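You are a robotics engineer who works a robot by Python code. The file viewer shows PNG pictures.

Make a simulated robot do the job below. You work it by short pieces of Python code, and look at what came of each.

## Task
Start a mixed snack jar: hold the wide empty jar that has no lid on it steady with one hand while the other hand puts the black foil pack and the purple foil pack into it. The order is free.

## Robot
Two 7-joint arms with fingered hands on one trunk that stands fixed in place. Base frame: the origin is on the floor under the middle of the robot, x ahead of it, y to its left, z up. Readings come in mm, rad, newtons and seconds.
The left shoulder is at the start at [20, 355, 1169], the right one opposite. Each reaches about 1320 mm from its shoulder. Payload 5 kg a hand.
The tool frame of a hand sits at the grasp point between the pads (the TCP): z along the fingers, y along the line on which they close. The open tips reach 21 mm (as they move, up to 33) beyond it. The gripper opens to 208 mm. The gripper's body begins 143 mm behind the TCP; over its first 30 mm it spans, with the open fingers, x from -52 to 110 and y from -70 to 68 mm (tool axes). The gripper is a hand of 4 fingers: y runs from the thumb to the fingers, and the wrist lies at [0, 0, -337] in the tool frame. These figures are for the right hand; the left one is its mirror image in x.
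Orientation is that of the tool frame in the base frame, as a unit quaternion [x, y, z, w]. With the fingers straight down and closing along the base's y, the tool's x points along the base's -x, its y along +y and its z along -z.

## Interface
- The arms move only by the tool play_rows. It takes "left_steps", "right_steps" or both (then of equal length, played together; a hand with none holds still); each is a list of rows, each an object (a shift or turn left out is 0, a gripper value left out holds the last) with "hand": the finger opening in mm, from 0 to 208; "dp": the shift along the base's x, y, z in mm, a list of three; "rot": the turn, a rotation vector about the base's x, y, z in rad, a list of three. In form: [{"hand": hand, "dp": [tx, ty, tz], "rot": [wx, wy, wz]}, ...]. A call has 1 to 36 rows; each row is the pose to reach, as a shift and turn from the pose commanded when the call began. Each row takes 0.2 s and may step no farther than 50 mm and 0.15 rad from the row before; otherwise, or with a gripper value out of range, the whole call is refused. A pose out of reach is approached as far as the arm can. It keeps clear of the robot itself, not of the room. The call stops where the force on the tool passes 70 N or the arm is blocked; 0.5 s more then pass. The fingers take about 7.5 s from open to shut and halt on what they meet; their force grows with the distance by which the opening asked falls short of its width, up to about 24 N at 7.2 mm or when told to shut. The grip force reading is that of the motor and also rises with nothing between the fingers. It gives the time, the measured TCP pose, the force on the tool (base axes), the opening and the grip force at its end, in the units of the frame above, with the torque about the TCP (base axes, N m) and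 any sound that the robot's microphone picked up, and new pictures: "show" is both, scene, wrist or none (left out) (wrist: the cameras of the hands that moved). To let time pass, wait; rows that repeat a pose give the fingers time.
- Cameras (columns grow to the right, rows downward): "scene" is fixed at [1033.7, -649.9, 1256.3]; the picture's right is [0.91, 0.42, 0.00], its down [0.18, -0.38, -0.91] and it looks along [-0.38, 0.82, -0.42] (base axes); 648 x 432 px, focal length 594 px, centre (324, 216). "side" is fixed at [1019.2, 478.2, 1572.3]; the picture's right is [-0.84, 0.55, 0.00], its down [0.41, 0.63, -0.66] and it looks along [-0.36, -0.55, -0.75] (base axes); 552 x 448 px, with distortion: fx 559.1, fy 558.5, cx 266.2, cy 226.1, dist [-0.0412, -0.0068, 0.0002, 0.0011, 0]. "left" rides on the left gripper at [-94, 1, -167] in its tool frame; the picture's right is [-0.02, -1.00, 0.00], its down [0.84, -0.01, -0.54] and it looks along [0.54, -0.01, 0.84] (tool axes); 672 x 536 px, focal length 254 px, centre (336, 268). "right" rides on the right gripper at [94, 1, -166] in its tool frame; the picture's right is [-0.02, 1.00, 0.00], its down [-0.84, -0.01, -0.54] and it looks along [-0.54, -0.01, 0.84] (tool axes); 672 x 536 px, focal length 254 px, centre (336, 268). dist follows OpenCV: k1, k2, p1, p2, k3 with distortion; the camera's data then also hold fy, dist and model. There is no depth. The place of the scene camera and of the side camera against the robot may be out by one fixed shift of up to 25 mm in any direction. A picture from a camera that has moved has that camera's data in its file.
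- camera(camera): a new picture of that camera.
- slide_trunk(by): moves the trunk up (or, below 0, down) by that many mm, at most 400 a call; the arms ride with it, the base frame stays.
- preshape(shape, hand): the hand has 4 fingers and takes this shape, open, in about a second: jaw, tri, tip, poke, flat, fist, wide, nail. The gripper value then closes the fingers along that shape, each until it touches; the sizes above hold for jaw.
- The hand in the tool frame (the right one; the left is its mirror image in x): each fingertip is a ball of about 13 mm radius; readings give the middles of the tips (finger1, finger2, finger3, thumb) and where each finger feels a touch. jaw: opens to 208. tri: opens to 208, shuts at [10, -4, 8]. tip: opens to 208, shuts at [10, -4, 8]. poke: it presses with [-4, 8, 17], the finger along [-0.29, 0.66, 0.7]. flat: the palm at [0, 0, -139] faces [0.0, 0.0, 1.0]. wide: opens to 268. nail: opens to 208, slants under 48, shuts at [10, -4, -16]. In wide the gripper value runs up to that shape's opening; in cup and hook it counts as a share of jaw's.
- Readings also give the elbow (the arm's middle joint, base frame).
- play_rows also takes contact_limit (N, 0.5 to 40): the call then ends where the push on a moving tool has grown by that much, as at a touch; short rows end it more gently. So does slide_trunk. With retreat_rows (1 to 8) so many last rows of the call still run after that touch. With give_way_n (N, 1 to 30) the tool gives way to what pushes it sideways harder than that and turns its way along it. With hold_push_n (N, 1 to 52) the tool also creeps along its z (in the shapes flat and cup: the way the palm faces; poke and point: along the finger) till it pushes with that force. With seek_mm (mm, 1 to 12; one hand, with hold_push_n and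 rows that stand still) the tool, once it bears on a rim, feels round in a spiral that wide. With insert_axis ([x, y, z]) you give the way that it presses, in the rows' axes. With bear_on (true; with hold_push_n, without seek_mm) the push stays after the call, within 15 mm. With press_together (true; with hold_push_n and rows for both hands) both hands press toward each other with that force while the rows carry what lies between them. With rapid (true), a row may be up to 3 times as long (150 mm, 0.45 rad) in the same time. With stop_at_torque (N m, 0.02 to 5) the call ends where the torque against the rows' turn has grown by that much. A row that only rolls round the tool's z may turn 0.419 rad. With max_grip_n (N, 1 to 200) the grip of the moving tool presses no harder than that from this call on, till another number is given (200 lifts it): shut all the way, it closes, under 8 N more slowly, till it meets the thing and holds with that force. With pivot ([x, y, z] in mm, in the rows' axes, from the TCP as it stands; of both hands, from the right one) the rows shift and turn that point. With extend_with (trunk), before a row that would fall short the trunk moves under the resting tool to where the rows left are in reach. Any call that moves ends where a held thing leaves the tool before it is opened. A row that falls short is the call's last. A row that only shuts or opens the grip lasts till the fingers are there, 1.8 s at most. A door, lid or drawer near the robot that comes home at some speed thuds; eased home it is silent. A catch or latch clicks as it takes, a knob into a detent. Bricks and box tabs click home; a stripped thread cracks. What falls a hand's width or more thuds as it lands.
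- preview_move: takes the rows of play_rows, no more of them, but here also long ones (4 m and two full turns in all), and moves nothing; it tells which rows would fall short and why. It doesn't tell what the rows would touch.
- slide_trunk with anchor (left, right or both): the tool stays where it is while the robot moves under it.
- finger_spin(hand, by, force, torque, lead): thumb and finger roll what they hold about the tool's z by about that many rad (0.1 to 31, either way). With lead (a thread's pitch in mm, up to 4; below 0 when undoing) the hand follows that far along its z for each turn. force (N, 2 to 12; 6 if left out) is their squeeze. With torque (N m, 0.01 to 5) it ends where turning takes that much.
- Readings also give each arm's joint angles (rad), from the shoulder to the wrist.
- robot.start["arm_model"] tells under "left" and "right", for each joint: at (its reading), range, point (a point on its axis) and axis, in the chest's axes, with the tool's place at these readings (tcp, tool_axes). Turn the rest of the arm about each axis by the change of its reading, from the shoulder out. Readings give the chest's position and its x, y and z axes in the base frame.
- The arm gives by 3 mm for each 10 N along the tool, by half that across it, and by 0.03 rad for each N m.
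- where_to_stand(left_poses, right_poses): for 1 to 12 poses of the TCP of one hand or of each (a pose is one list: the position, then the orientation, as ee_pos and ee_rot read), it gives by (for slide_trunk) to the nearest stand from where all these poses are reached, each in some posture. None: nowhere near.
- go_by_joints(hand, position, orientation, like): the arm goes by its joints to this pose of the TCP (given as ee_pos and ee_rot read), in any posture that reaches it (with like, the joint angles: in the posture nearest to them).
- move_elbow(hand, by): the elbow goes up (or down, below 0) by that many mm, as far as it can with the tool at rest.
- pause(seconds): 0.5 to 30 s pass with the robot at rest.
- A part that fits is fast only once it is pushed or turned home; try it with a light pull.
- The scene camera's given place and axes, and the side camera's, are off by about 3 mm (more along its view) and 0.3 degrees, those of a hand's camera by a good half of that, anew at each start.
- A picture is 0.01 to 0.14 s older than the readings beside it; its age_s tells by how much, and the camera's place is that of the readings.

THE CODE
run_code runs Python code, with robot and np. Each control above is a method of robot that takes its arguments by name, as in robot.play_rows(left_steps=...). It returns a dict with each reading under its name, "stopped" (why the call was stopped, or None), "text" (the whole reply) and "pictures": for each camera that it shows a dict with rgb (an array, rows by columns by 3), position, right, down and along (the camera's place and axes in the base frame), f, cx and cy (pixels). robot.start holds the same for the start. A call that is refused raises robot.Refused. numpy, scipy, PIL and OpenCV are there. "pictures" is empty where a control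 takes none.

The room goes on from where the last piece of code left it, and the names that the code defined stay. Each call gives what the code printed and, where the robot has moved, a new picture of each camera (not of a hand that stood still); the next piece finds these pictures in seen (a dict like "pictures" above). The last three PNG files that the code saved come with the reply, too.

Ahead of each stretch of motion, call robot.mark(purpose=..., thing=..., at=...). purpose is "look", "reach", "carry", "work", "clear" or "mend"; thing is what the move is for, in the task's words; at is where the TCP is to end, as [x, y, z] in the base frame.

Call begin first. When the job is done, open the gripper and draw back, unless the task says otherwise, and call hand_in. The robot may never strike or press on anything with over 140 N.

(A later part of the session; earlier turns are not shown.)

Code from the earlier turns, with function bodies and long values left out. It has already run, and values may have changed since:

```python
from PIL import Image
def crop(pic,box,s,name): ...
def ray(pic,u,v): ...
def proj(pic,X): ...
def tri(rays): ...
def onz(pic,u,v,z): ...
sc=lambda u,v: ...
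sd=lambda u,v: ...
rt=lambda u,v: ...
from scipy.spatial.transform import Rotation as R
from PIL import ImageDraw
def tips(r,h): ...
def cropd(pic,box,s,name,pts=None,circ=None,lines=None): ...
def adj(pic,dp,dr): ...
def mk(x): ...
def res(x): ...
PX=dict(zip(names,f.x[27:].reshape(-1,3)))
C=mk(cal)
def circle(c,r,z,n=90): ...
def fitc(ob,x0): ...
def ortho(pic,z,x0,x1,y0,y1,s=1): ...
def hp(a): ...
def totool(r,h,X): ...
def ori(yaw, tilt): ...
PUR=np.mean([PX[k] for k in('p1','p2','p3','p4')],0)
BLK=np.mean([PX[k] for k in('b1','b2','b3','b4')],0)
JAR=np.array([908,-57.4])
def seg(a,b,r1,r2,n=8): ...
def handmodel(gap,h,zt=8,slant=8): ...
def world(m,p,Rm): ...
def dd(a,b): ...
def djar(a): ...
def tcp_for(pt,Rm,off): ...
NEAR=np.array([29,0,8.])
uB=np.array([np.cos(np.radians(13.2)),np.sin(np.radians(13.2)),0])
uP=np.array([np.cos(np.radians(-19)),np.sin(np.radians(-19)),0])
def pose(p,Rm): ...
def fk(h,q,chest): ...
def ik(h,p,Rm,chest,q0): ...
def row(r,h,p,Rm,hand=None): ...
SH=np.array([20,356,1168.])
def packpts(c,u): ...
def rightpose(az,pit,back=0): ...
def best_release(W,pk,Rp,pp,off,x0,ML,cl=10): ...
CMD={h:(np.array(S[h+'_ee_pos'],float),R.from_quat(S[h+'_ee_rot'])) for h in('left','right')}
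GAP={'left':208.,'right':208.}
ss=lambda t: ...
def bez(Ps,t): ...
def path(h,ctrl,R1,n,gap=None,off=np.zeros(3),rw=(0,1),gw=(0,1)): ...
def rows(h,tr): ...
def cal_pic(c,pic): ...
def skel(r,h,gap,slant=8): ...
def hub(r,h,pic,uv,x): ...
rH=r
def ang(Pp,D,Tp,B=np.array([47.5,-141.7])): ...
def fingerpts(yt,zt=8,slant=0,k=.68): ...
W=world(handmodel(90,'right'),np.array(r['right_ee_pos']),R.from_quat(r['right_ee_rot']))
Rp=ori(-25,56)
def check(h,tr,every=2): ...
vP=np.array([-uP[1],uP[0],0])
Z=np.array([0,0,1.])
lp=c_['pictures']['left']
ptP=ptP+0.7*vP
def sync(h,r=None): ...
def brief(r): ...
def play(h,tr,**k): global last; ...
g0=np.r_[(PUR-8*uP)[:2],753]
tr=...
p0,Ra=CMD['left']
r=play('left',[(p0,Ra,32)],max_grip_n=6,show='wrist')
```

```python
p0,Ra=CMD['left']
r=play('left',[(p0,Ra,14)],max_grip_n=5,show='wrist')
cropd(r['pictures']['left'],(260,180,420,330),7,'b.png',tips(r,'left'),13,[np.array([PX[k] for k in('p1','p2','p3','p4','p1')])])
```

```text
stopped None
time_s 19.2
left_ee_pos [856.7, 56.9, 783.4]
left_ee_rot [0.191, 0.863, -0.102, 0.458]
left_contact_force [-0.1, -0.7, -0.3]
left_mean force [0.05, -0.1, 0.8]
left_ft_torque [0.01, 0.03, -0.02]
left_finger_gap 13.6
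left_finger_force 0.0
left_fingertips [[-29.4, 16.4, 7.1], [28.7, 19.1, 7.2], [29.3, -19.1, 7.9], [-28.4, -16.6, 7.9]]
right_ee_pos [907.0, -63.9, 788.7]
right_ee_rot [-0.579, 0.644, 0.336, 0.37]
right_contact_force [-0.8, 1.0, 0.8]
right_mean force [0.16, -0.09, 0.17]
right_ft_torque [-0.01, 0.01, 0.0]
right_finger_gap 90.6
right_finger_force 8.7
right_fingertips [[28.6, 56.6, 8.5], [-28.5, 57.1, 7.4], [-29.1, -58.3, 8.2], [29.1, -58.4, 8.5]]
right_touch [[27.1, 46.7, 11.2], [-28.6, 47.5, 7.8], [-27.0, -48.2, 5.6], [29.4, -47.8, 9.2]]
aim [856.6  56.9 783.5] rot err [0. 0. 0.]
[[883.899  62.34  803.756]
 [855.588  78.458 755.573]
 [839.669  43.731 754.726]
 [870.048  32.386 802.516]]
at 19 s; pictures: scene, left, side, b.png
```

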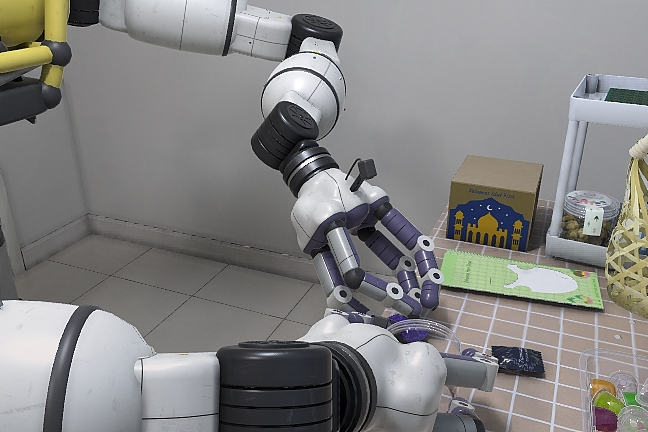

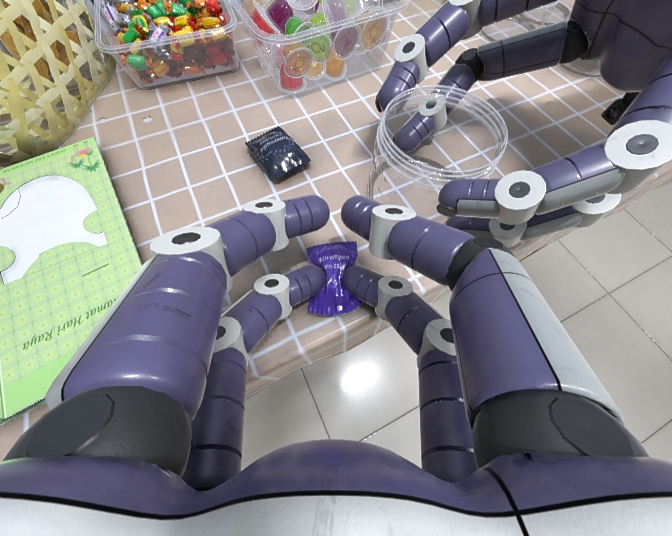

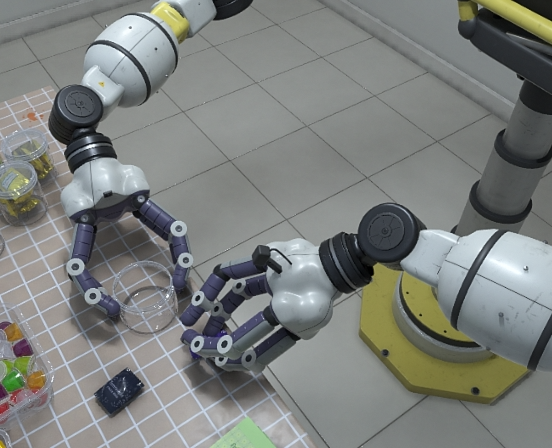

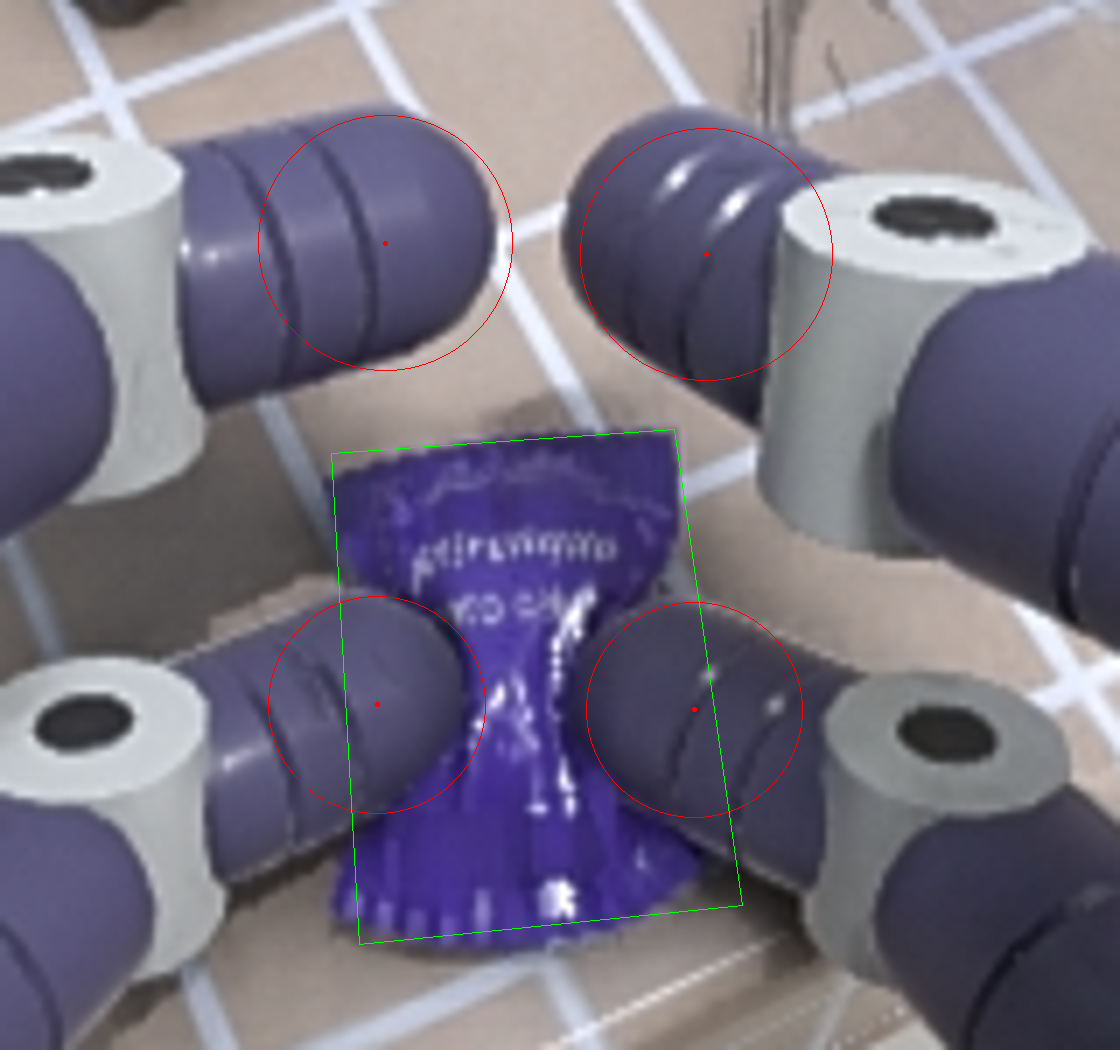

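```python
def handmodel(gap,h,zt=8,slant=8):
    Tp,D,Pp,B=fingerpts(gap/2+13,zt,slant);o=[]
    for sx in(-29,29):
        for sy in(-1,1):
            f=lambda p:np.array([sx,sy*p[0],p[1]])
            o+=[seg(f(Tp),f(D),13,14.5),seg(f(D),f(Pp),15,17),seg(f(Pp),f(B),17,17)]
            e=(Tp-D)/35;n=np.array([e[1],-e[0]])
            for k in(-7,7):o.append(seg(f(Tp+11*n+10*e)+[k,0,0],f(Tp+11.5*n-15*e)+[k,0,0],2,2,5))
    for z in(-162,-180,-200):
        for x in(-31,0,31):
            for y in(-49,-25,0,25,49):o.append([[x,y,z,25]])
    o.append(seg(np.array([0,0,-230.]),np.array([0,0,-337.]),55,55))
    o.append([[100*(1 if h=='right' else -1),0,-175,22]])
    return np.vstack(o)
def check(h,tr,every=2,pk=None):
    p0,Ra=CMD[h];mp=mr=0;m1=m2=m3=1e9
    for i,(p,Rm,g) in enumerate(tr):
        mp=max(mp,np.linalg.norm(p-p0));mr=max(mr,(Rm*Ra.inv()).magnitude());p0,Ra=p,Rm
        L=world(handmodel(GAP[h] if g is None else g,h),p,Rm);a,b=dd(L,W),djar(L);m1=min(m1,a);m2=min(m2,b);c=99
        if pk is not None:K=world(pk,p,Rm);c=min(dd(K,W),djar(K));m3=min(m3,c)
        if i%every==every-1:print((p+Rm.apply(NEAR)).round(),g and round(g),'hand',round(a),'jar',round(b),'pack',round(c),'low',(L[:,2]-L[:,3]).min().round())
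    pv=robot.preview_move(**{h+'_steps':rows(h,tr)})['text'];print(round(mp,1),round(mr,3),round(m1,1),round(m2,1),round(m3,1),pv)
    return mp<50 and mr<.15 and 'every row is in reach' in pv,m1,min(m2,m3)
W=world(handmodel(90,'right'),np.array(rH['right_ee_pos']),R.from_quat(rH['right_ee_rot']))
pgP,RgP=CMD['left'];pin=pgP+RgP.apply(NEAR)
tr=path('left',[pin+25*Z,pin+55*Z+np.array([12,2,0])],ori(-25,48),6,off=NEAR,rw=(.3,1))
ok,a,b=check('left',tr,1);assert ok and a>8 and b>8
Rrel=ori(-24,12)
robot.mark(purpose='carry',thing='purple foil pack',at=[float(v) for v in tcp_for(np.r_[JAR+[-3,5],841],Rrel,NEAR)])
r=play('left',tr,show='wrist')
cropd(r['pictures']['left'],(260,180,420,330),6,'b.png')
rp=robot.camera(camera='right')['pictures']['right'];Image.fromarray(rp['rgb']).crop((200,150,480,400)).resize((1120,1000),Image.BICUBIC).rotate(180).save('c.png')
```

```text
[848.  61. 759.] None hand 19 jar 29 pack 99 low 742.0
[849.  61. 768.] None hand 23 jar 29 pack 99 low 752.0
[851.  61. 781.] None hand 30 jar 29 pack 99 low 765.0
[855.  62. 795.] None hand 38 jar 32 pack 99 low 778.0
[858.  63. 805.] None hand 40 jar 34 pack 99 low 788.0
[860.  63. 810.] None hand 40 jar 36 pack 99 low 793.0
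13.9 0.047 19.3 28.8 1000000000.0 every row is in reach
left fingertips at the last pose, as now bent (base frame): [[905.0, 64.0, 853.0], [871.0, 81.0, 810.0], [854.0, 45.0, 810.0], [889.0, 30.0, 853.0]]
stopped None
time_s 21.5
left_ee_pos [872.9, 57.8, 836.7]
left_ee_rot [0.198, 0.891, -0.088, 0.399]
left_contact_force [0.1, 0.6, -0.1]
left_ft_torque [-0.07, 0.0, 0.02]
left_finger_gap 14.1
left_finger_force 0.1
left_fingertips [[-28.9, 18.7, 7.8], [29.0, 19.8, 8.4], [28.3, -20.1, 7.8], [-29.0, -19.4, 7.8]]
right_ee_pos [907.1, -63.9, 788.6]
right_ee_rot [-0.578, 0.645, 0.336, 0.37]
right_contact_force [0.2, 0.4, -0.3]
right_ft_torque [0.0, 0.05, 0.0]
right_finger_gap 90.7
right_finger_force 9.7
right_fingertips [[28.6, 56.6, 8.5], [-28.5, 57.1, 7.4], [-29.1, -58.3, 8.2], [29.1, -58.4, 8.5]]
right_touch [[28.0, 47.3, 10.7], [-27.8, 46.5, 7.5], [-26.1, -48.3, 5.8], [29.5, -47.4, 8.8]]
aim [872.164  57.249 836.801] rot err [-0.001 -0.004 -0.   ]
[[903.517  64.121 853.081]
 [869.463  81.292 809.499]
 [852.6    45.129 810.373]
 [887.46   29.571 853.111]]
at 21 s; pictures: scene, left, side, b.png, c.png
```

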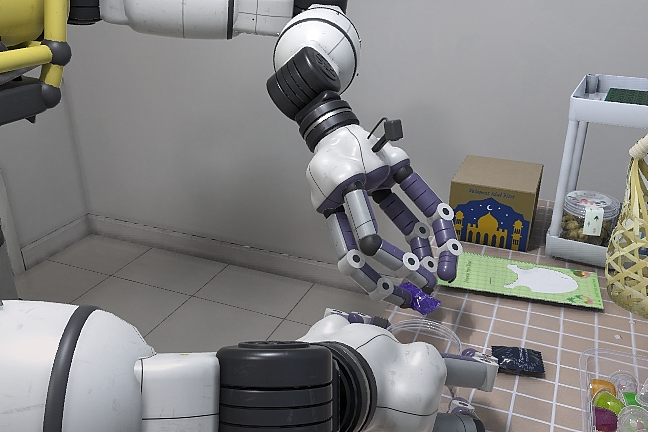

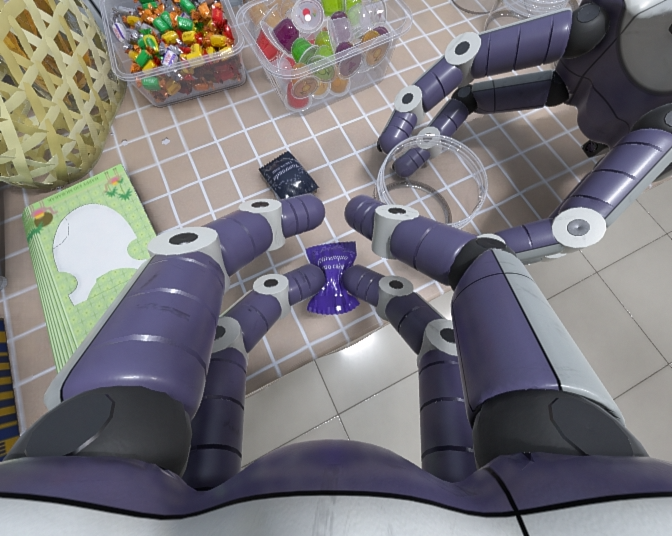

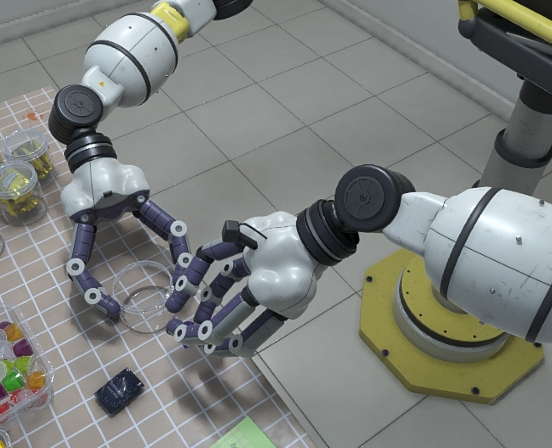

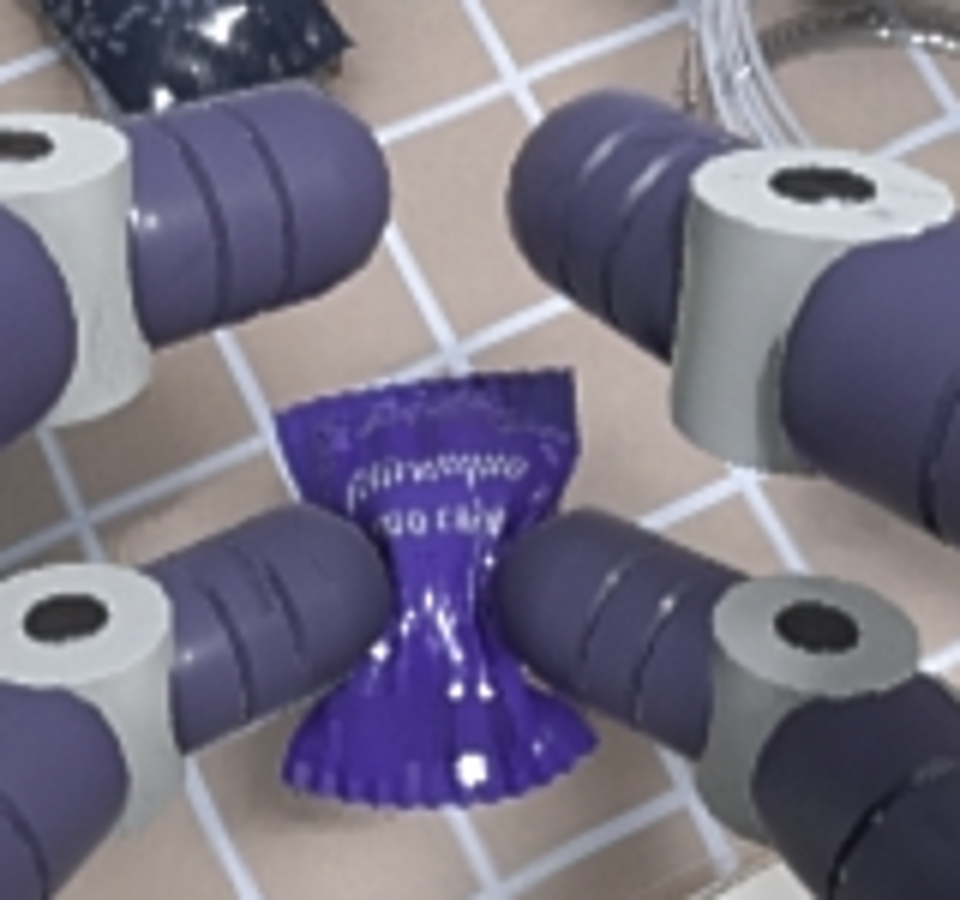

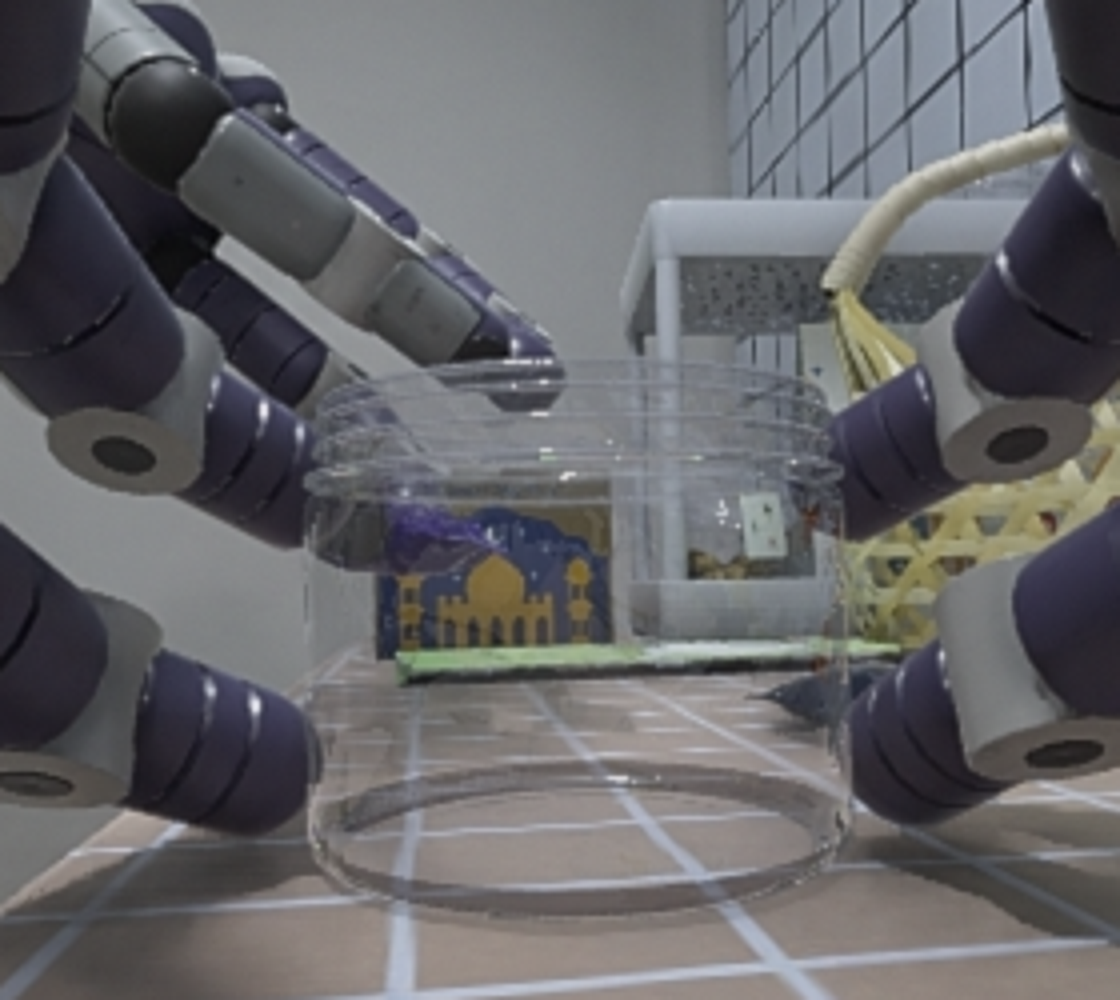

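```python
ML=np.vstack([handmodel(52,'left'),handmodel(14,'left')[:136]])
for y0,t0 in[(-35,15),(-20,15),(-10,22)]:
    f_,x,e=best_release(W,packpts(PUR,uP),RgP,pgP,NEAR,np.array([0,0,840,y0,t0,0.]),ML,11);print('    ',round(f_),x.round(1),e.round())
def packmodel(c,u,pg,Rg):
    v=np.array([-u[1],u[0],0])
    k=np.array([np.r_[c+a*u+b*v,2 if abs(a)>25 or abs(b)>15 else 10] for a in(-31,-15,0,15,31) for b in(-21,-10,0,10,21)])
    return np.c_[Rg.inv().apply(k[:,:3]-pg),k[:,3]]
KP=packmodel(PUR,uP,pgP,RgP)
for yaw,t,dx,dy,z in[(-24,12,-3,5,839),(-24,15,-4,4,838),(-20,15,-5,4,839),(-28,15,-4,4,838),(-24,18,-4,4,837)]:
    Rm=ori(yaw,t);p=tcp_for(np.r_[JAR+[dx,dy],z],Rm,NEAR);L=world(ML,p,Rm);K=world(KP,p,Rm)
    print(yaw,t,z,round(dd(L,W),1),round(djar(L),1),round(djar(K),1),K[:,2].min().round(),K[:,:3].mean(0))
```

```text
814 [ -2.6   3.7 843.1 -23.9  14.9  -0.9] [ 11.   4.   9. 915. 812.  41.]
     814 [ -2.4   0.1 841.9 -21.8  18.    1.8] [ 11.   4.  10. 898. 812.  38.]
     815 [  0.8  -0.2 841.5 -24.   20.5   1.8] [ 11.   4.   7. 887. 812.  35.]
-24 12 839 4.4 -0.5 9.6 808.0 [906.542 -51.733 830.505]
-24 15 838 6.8 0.5 10.3 808.0 [905.947 -52.914 829.576]
-20 15 839 9.3 0.4 10.7 809.0 [904.908 -52.779 830.576]
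-28 15 838 6.1 0.8 10.6 808.0 [905.976 -53.051 829.576]
-24 18 837 7.7 0.6 9.5 808.0 [906.347 -53.092 828.67 ]
at 21 s; pictures: none, as the robot has not moved
```

```python
Rrel=ori(-23,17);rel=np.r_[JAR+[-2.5,1],842.5]
pin=CMD['left'][0]+CMD['left'][1].apply(NEAR)
tr=path('left',[pin+np.array([8,-5,75]),rel+np.array([0,0,75]),rel],Rrel,14,off=NEAR,rw=(0,.85))
ok,a,b=check('left',tr,1,KP);assert ok and a>8 and b>5
robot.mark(purpose='carry',thing='purple foil pack',at=[float(v) for v in tr[-1][0]])
r=play('left',tr,show='wrist')
JL=[circle(JAR,48,822),circle(JAR,45,822)]
def views(r):
    cropd(robot.camera(camera='left')['pictures']['left'],(240,170,440,360),5,'b.png',None,None,JL)
    rp=robot.camera(camera='right')['pictures']['right'];Image.fromarray(rp['rgb']).crop((200,150,480,400)).resize((1120,1000),Image.BICUBIC).rotate(180).save('c.png')
views(r)
```

```text
[861.  63. 813.] None hand 40 jar 37 pack 39 low 796.0
[862.  62. 822.] None hand 42 jar 40 pack 38 low 804.0
[865.  57. 834.] None hand 45 jar 44 pack 34 low 817.0
[868.  49. 849.] None hand 48 jar 42 pack 28 low 831.0
[874.  37. 863.] None hand 49 jar 40 pack 25 low 845.0
[880.  20. 875.] None hand 50 jar 39 pack 30 low 856.0
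[886.   2. 882.] None hand 50 jar 42 pack 35 low 864.0
[892. -17. 885.] None hand 52 jar 45 pack 38 low 867.0
[898. -33. 882.] None hand 49 jar 42 pack 34 low 864.0
[902. -45. 875.] None hand 37 jar 37 pack 26 low 857.0
[904. -52. 865.] None hand 25 jar 32 pack 18 low 846.0
[905. -55. 854.] None hand 17 jar 25 pack 11 low 836.0
[905. -56. 846.] None hand 13 jar 19 pack 10 low 827.0
[906. -56. 842.] None hand 11 jar 16 pack 10 low 824.0
21.6 0.068 11.5 16.5 9.8 every row is in reach
left fingertips at the last pose, as now bent (base frame): [[965.0, -60.0, 860.0], [914.0, -38.0, 843.0], [899.0, -75.0, 843.0], [950.0, -95.0, 860.0]]
stopped None
time_s 24.6
left_ee_pos [930.4, -66.6, 859.5]
left_ee_rot [0.198, 0.969, -0.025, 0.143]
left_contact_force [0.3, 0.4, 0.1]
left_ft_torque [0.04, 0.0, 0.07]
left_finger_gap 14.0
left_finger_force 0.1
left_fingertips [[-28.9, 18.7, 7.8], [29.0, 19.8, 8.4], [29.5, -21.1, 9.1], [-29.0, -19.4, 7.8]]
right_ee_pos [907.0, -63.9, 788.7]
right_ee_rot [-0.578, 0.645, 0.336, 0.37]
right_contact_force [0.0, -0.2, 0.3]
right_ft_torque [-0.02, -0.02, 0.03]
right_finger_gap 90.6
right_finger_force 9.2
right_fingertips [[28.6, 56.6, 8.5], [-28.5, 57.1, 7.4], [-29.1, -58.3, 8.2], [29.1, -58.4, 8.5]]
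right_touch [[28.0, 47.2, 10.4], [-27.9, 46.9, 8.3], [-26.9, -47.5, 6.0], [29.1, -48.9, 8.8]]
aim [928.875 -66.322 858.629] rot err [ 0.01   0.002 -0.   ]
[[965.25  -61.102 860.484]
 [914.854 -38.333 843.286]
 [898.602 -75.857 842.137]
 [950.435 -96.203 860.201]]
at 25 s; pictures: scene, left, side, b.png, c.png
```

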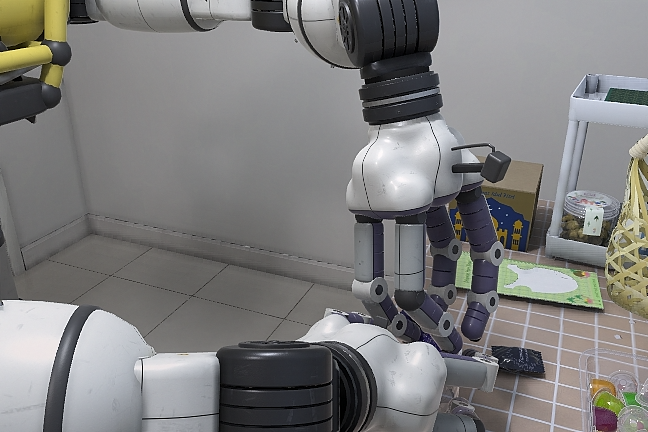

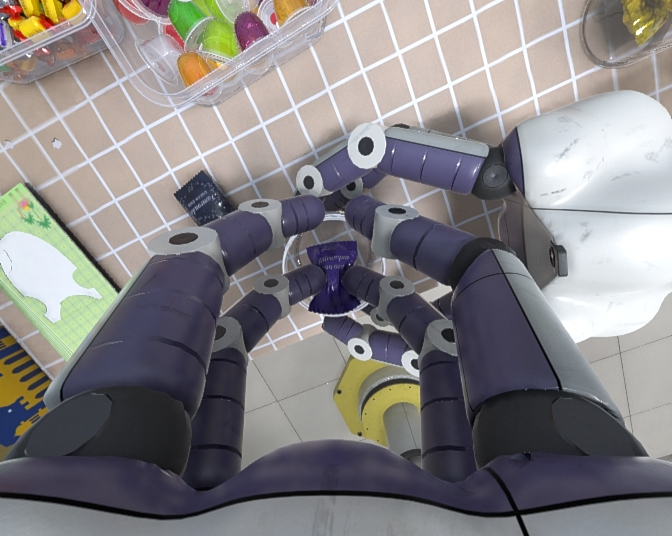

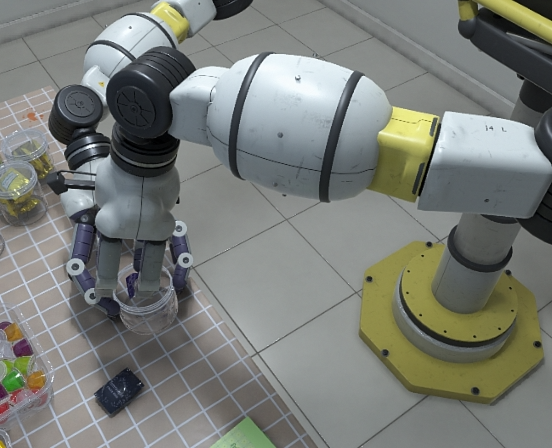

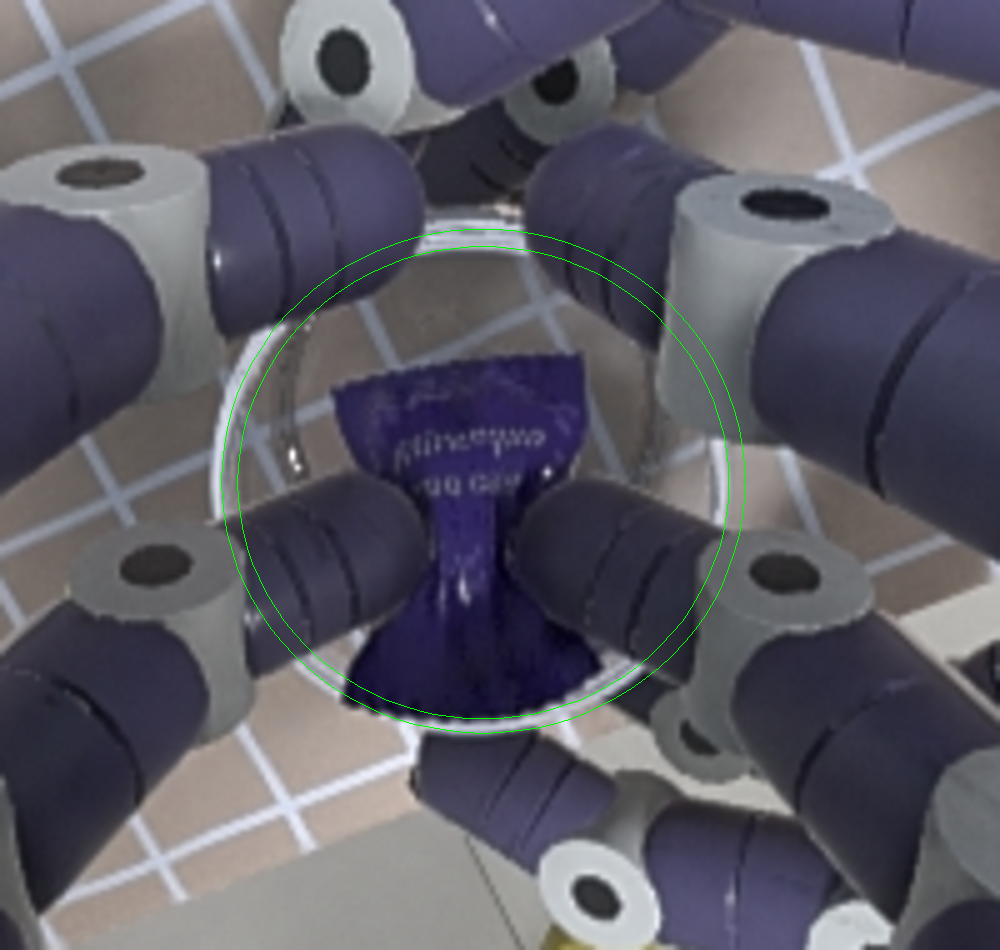

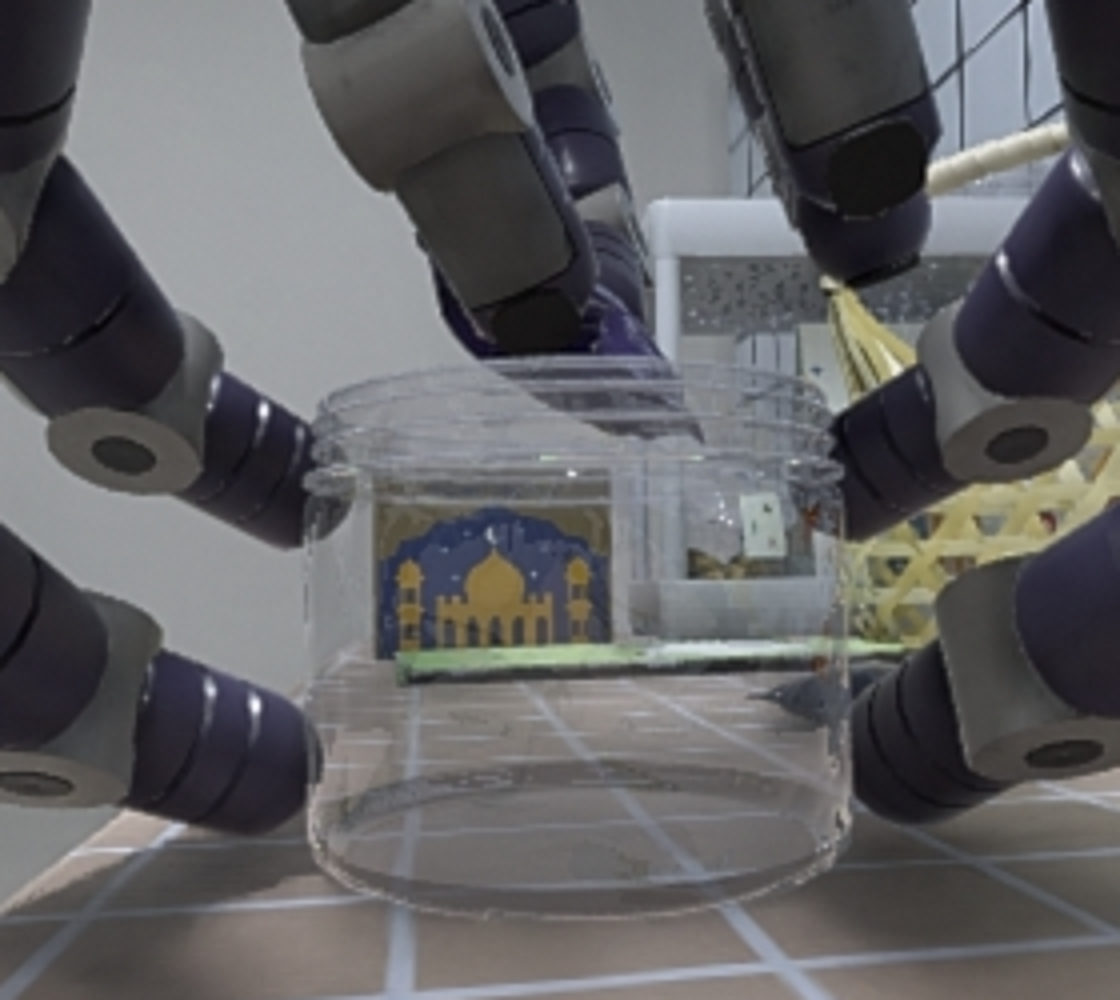

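```python
p0,Ra=CMD['left']
robot.mark(purpose='clear',thing='purple foil pack',at=[float(v) for v in p0])
r=play('left',[(p0,Ra,54)])
views(r)
```

```text
stopped None
time_s 25.4
left_ee_pos [930.4, -66.6, 859.4]
left_ee_rot [0.199, 0.969, -0.027, 0.144]
left_contact_force [0.5, -1.3, 0.0]
left_mean force [0.01, -0.1, 0.13]
left_ft_torque [0.01, 0.02, 0.0]
left_finger_gap 52.8
left_finger_force 0.0
left_fingertips [[-29.3, 39.0, 8.4], [27.6, 38.2, 8.3], [28.8, -39.4, 8.7], [-29.2, -39.9, 7.2]]
right_ee_pos [907.0, -63.9, 788.7]
right_ee_rot [-0.578, 0.645, 0.336, 0.37]
right_contact_force [-0.2, 0.2, -0.1]
right_mean force [-0.26, 0.03, 0.16]
right_ft_torque [0.0, 0.0, -0.01]
right_finger_gap 90.6
right_finger_force 9.0
right_fingertips [[28.6, 56.6, 8.5], [-28.5, 57.1, 7.4], [-29.1, -58.3, 8.2], [29.1, -58.4, 8.5]]
right_touch [[27.6, 46.9, 11.0], [-27.6, 47.4, 8.7], [-26.5, -48.3, 6.2], [29.5, -47.6, 9.5]]
aim [930.4 -66.6 859.5] rot err [-0.004 -0.001 -0.002]
[[ 973.762  -42.738  860.046]
 [ 923.386  -21.962  843.648]
 [ 891.909  -92.893  842.531]
 [ 942.311 -115.105  860.773]]
at 26 s; pictures: scene, left, side, b.png, c.png
```

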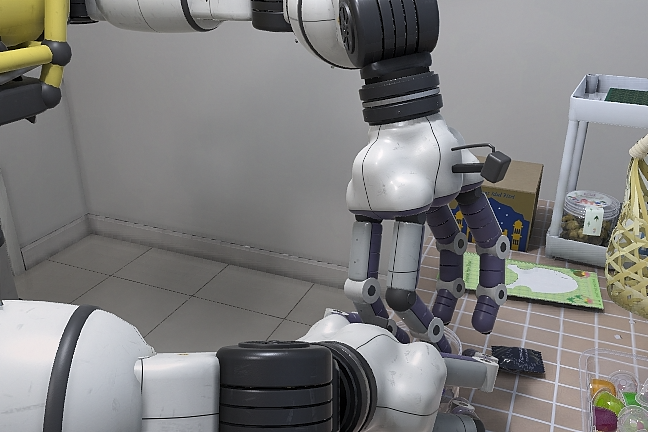

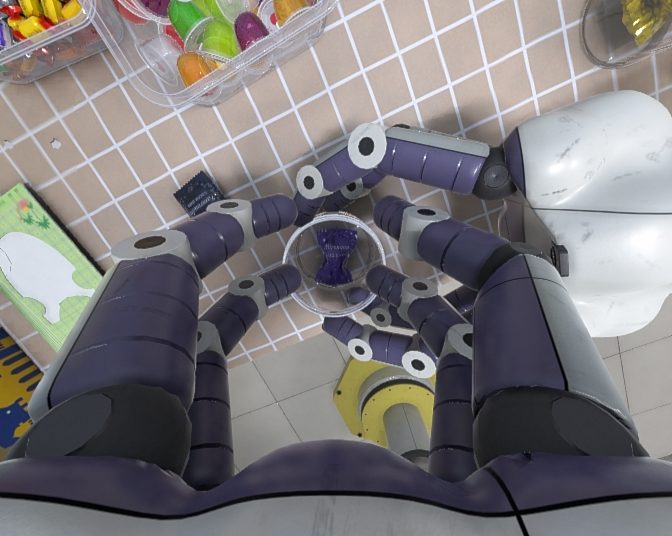

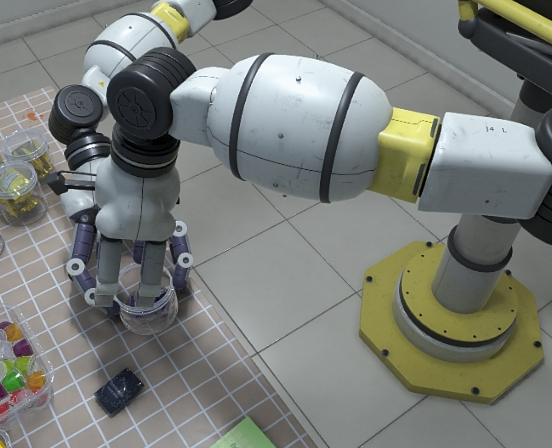

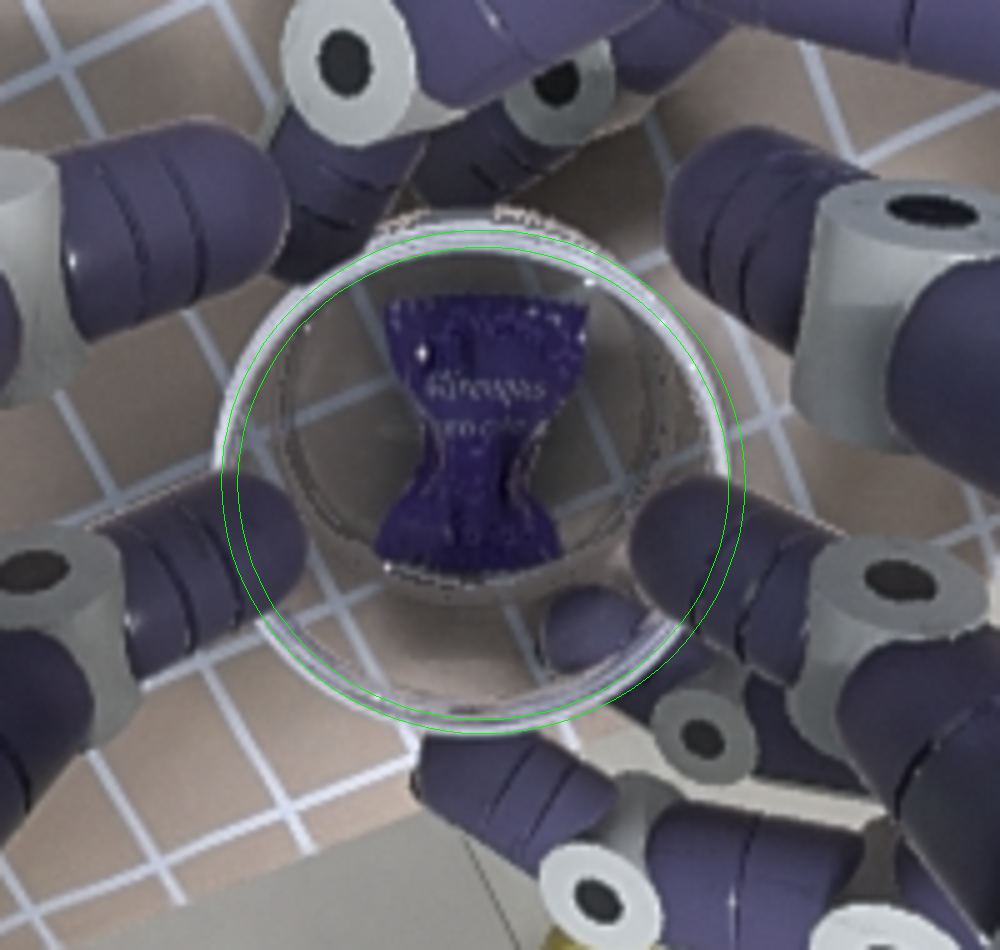

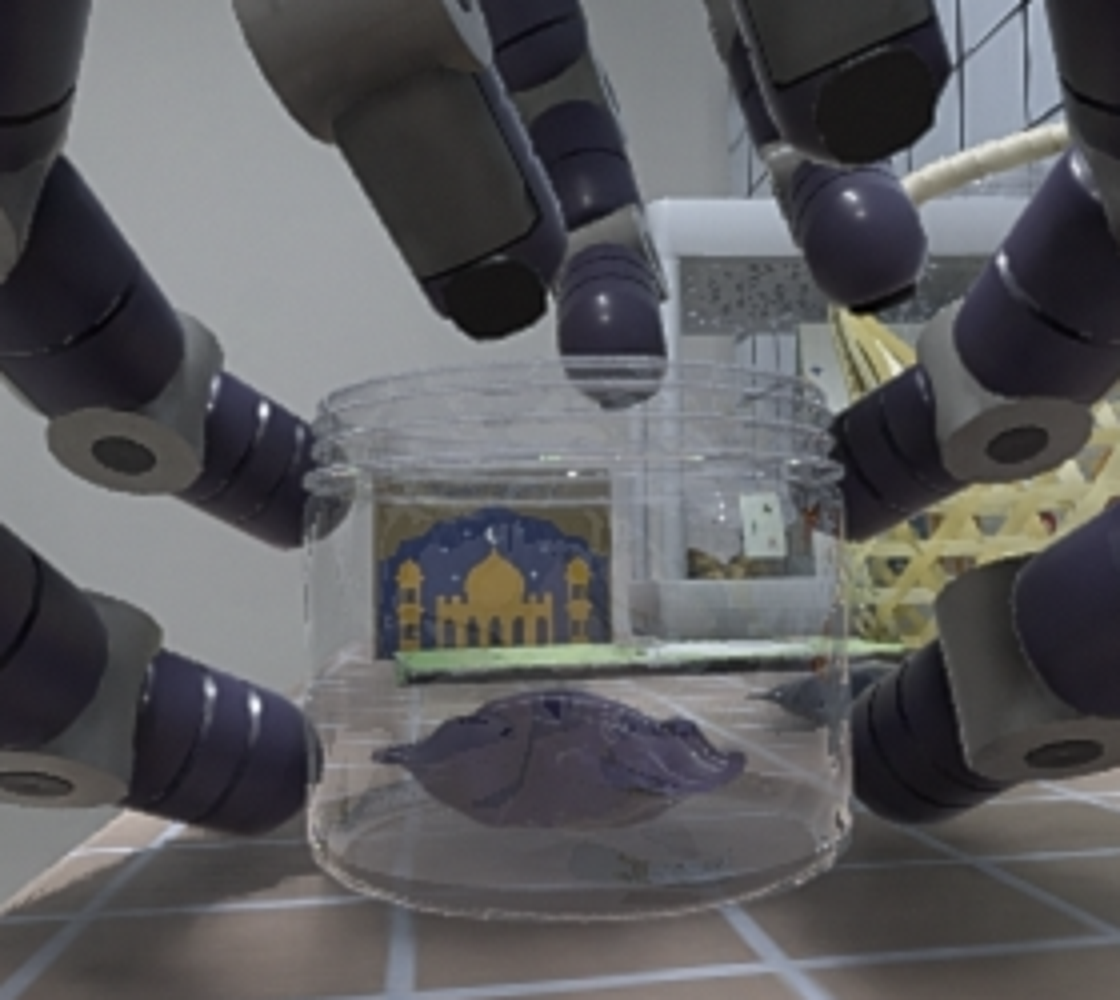

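```python
MO=handmodel(56,'left')
for yaw in(13,18,22):
    for t in(24,28,32):
        o=[]
        for du in(0,4,8):
            Rb=ori(yaw,t);pb=tcp_for(np.r_[(BLK+du*uB)[:2],758],Rb,NEAR);L=world(MO,pb,Rb);o.append((du,round(dd(L,W)),round(djar(L)),round(np.linalg.norm(pb+Rb.apply([0,0,-337])-SH)),round((L[:,0]+L[:,3])[(L[:,2]<850)&(L[:,1]<75)].max())))
        print(yaw,t,o)
Rb=ori(18,28);gB=np.r_[(BLK+4*uB)[:2],758]
pin=CMD['left'][0]+CMD['left'][1].apply(NEAR)
tr=path('left',[pin+np.array([0,25,75]),gB+np.array([-5,25,150]),gB+14*Z],Rb,15,gap=57,off=NEAR,rw=(.15,.85),gw=(.2,.25))
print(check('left',tr,1))
```

```text
13 24 [(0, 9, 28, 944, 1088), (4, 12, 32, 947, 1091), (8, 15, 36, 950, 1095)]
13 28 [(0, 4, 22, 926, 1087), (4, 7, 26, 929, 1090), (8, 10, 29, 932, 1094)]
13 32 [(0, 0, 16, 909, 1085), (4, 2, 19, 912, 1089), (8, 5, 22, 915, 1093)]
18 24 [(0, 13, 34, 949, 1090), (4, 16, 38, 953, 1093), (8, 20, 41, 956, 1097)]
18 28 [(0, 8, 27, 933, 1089), (4, 11, 31, 936, 1092), (8, 15, 34, 939, 1096)]
18 32 [(0, 3, 21, 917, 1087), (4, 7, 24, 920, 1091), (8, 10, 28, 924, 1095)]
22 24 [(0, 17, 39, 955, 1092), (4, 21, 42, 958, 1096), (8, 25, 46, 961, 1099)]
22 28 [(0, 12, 32, 939, 1090), (4, 16, 35, 942, 1094), (8, 19, 39, 946, 1098)]
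22 32 [(0, 7, 25, 925, 1088), (4, 10, 28, 928, 1092), (8, 13, 31, 931, 1096)]
[907. -56. 846.] 54 hand 11 jar 7 pack 99 low 828.0
[908. -52. 854.] 54 hand 13 jar 14 pack 99 low 835.0
[910. -46. 864.] 54 hand 17 jar 24 pack 99 low 845.0
[916. -36. 875.] 57 hand 25 jar 38 pack 99 low 856.0
[925. -23. 884.] 57 hand 37 jar 53 pack 99 low 865.0
[937.  -7. 889.] 57 hand 50 jar 53 pack 99 low 870.0
[952.  10. 889.] 57 hand 53 jar 48 pack 99 low 870.0
[968.  27. 883.] 57 hand 50 jar 47 pack 99 low 864.0
[983.  41. 871.] 57 hand 52 jar 54 pack 99 low 852.0
[996.  52. 853.] 57 hand 49 jar 57 pack 99 low 834.0
[1006.   58.  832.] 57 hand 45 jar 57 pack 99 low 814.0
[1012.   60.  810.] 57 hand 38 jar 53 pack 99 low 792.0
[1015.   59.  791.] 57 hand 29 jar 46 pack 99 low 773.0
[1016.   57.  777.] 57 hand 21 jar 40 pack 99 low 759.0
[1016.   56.  772.] 57 hand 18 jar 37 pack 99 low 754.0
25.4 0.106 10.5 6.5 1000000000.0 every row is in reach
left fingertips at the last pose, as now bent (base frame): [[1053.0, 110.0, 798.0], [1003.0, 95.0, 772.0], [1028.0, 20.0, 771.0], [1077.0, 35.0, 799.0]]
(True, np.float64(10.537395019671315), np.float64(6.525791629709147))
at 26 s; pictures: scene, side
```

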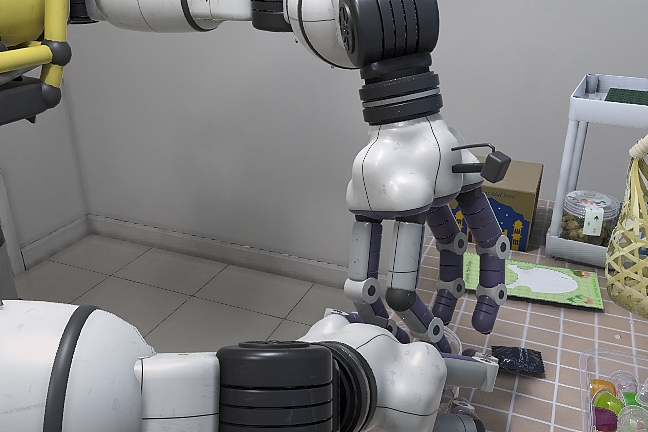

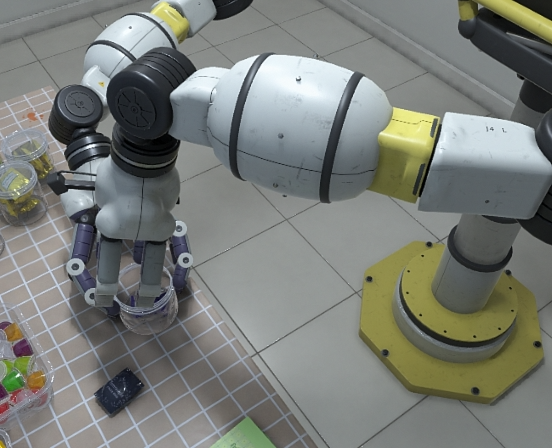

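```python
tiles=[]
for z in(800,810,820):
    row_=[]
    for pic in(C['scene'],C['side'],lp):
        im=Image.fromarray(ortho(pic,z,1060,1170,-70,70,3));d=ImageDraw.Draw(im)
        for x in range(1060,1171,20):d.line((0,(1170-x)*3,420,(1170-x)*3),fill='cyan');d.text((2,(1170-x)*3-10),str(x),fill='red')
        for y in range(-60,71,20):d.line(((70-y)*3,0,(70-y)*3,330),fill='cyan');d.text(((70-y)*3+2,2),str(y),fill='red')
        row_.append(np.array(im)[:330,:420])
    tiles.append(np.hstack(row_))
Image.fromarray(np.vstack(tiles)).save('a.png')
cropd(lp,(220,0,420,200),5,'b.png')
```

```text
at 26 s; pictures: a.png, b.png
```

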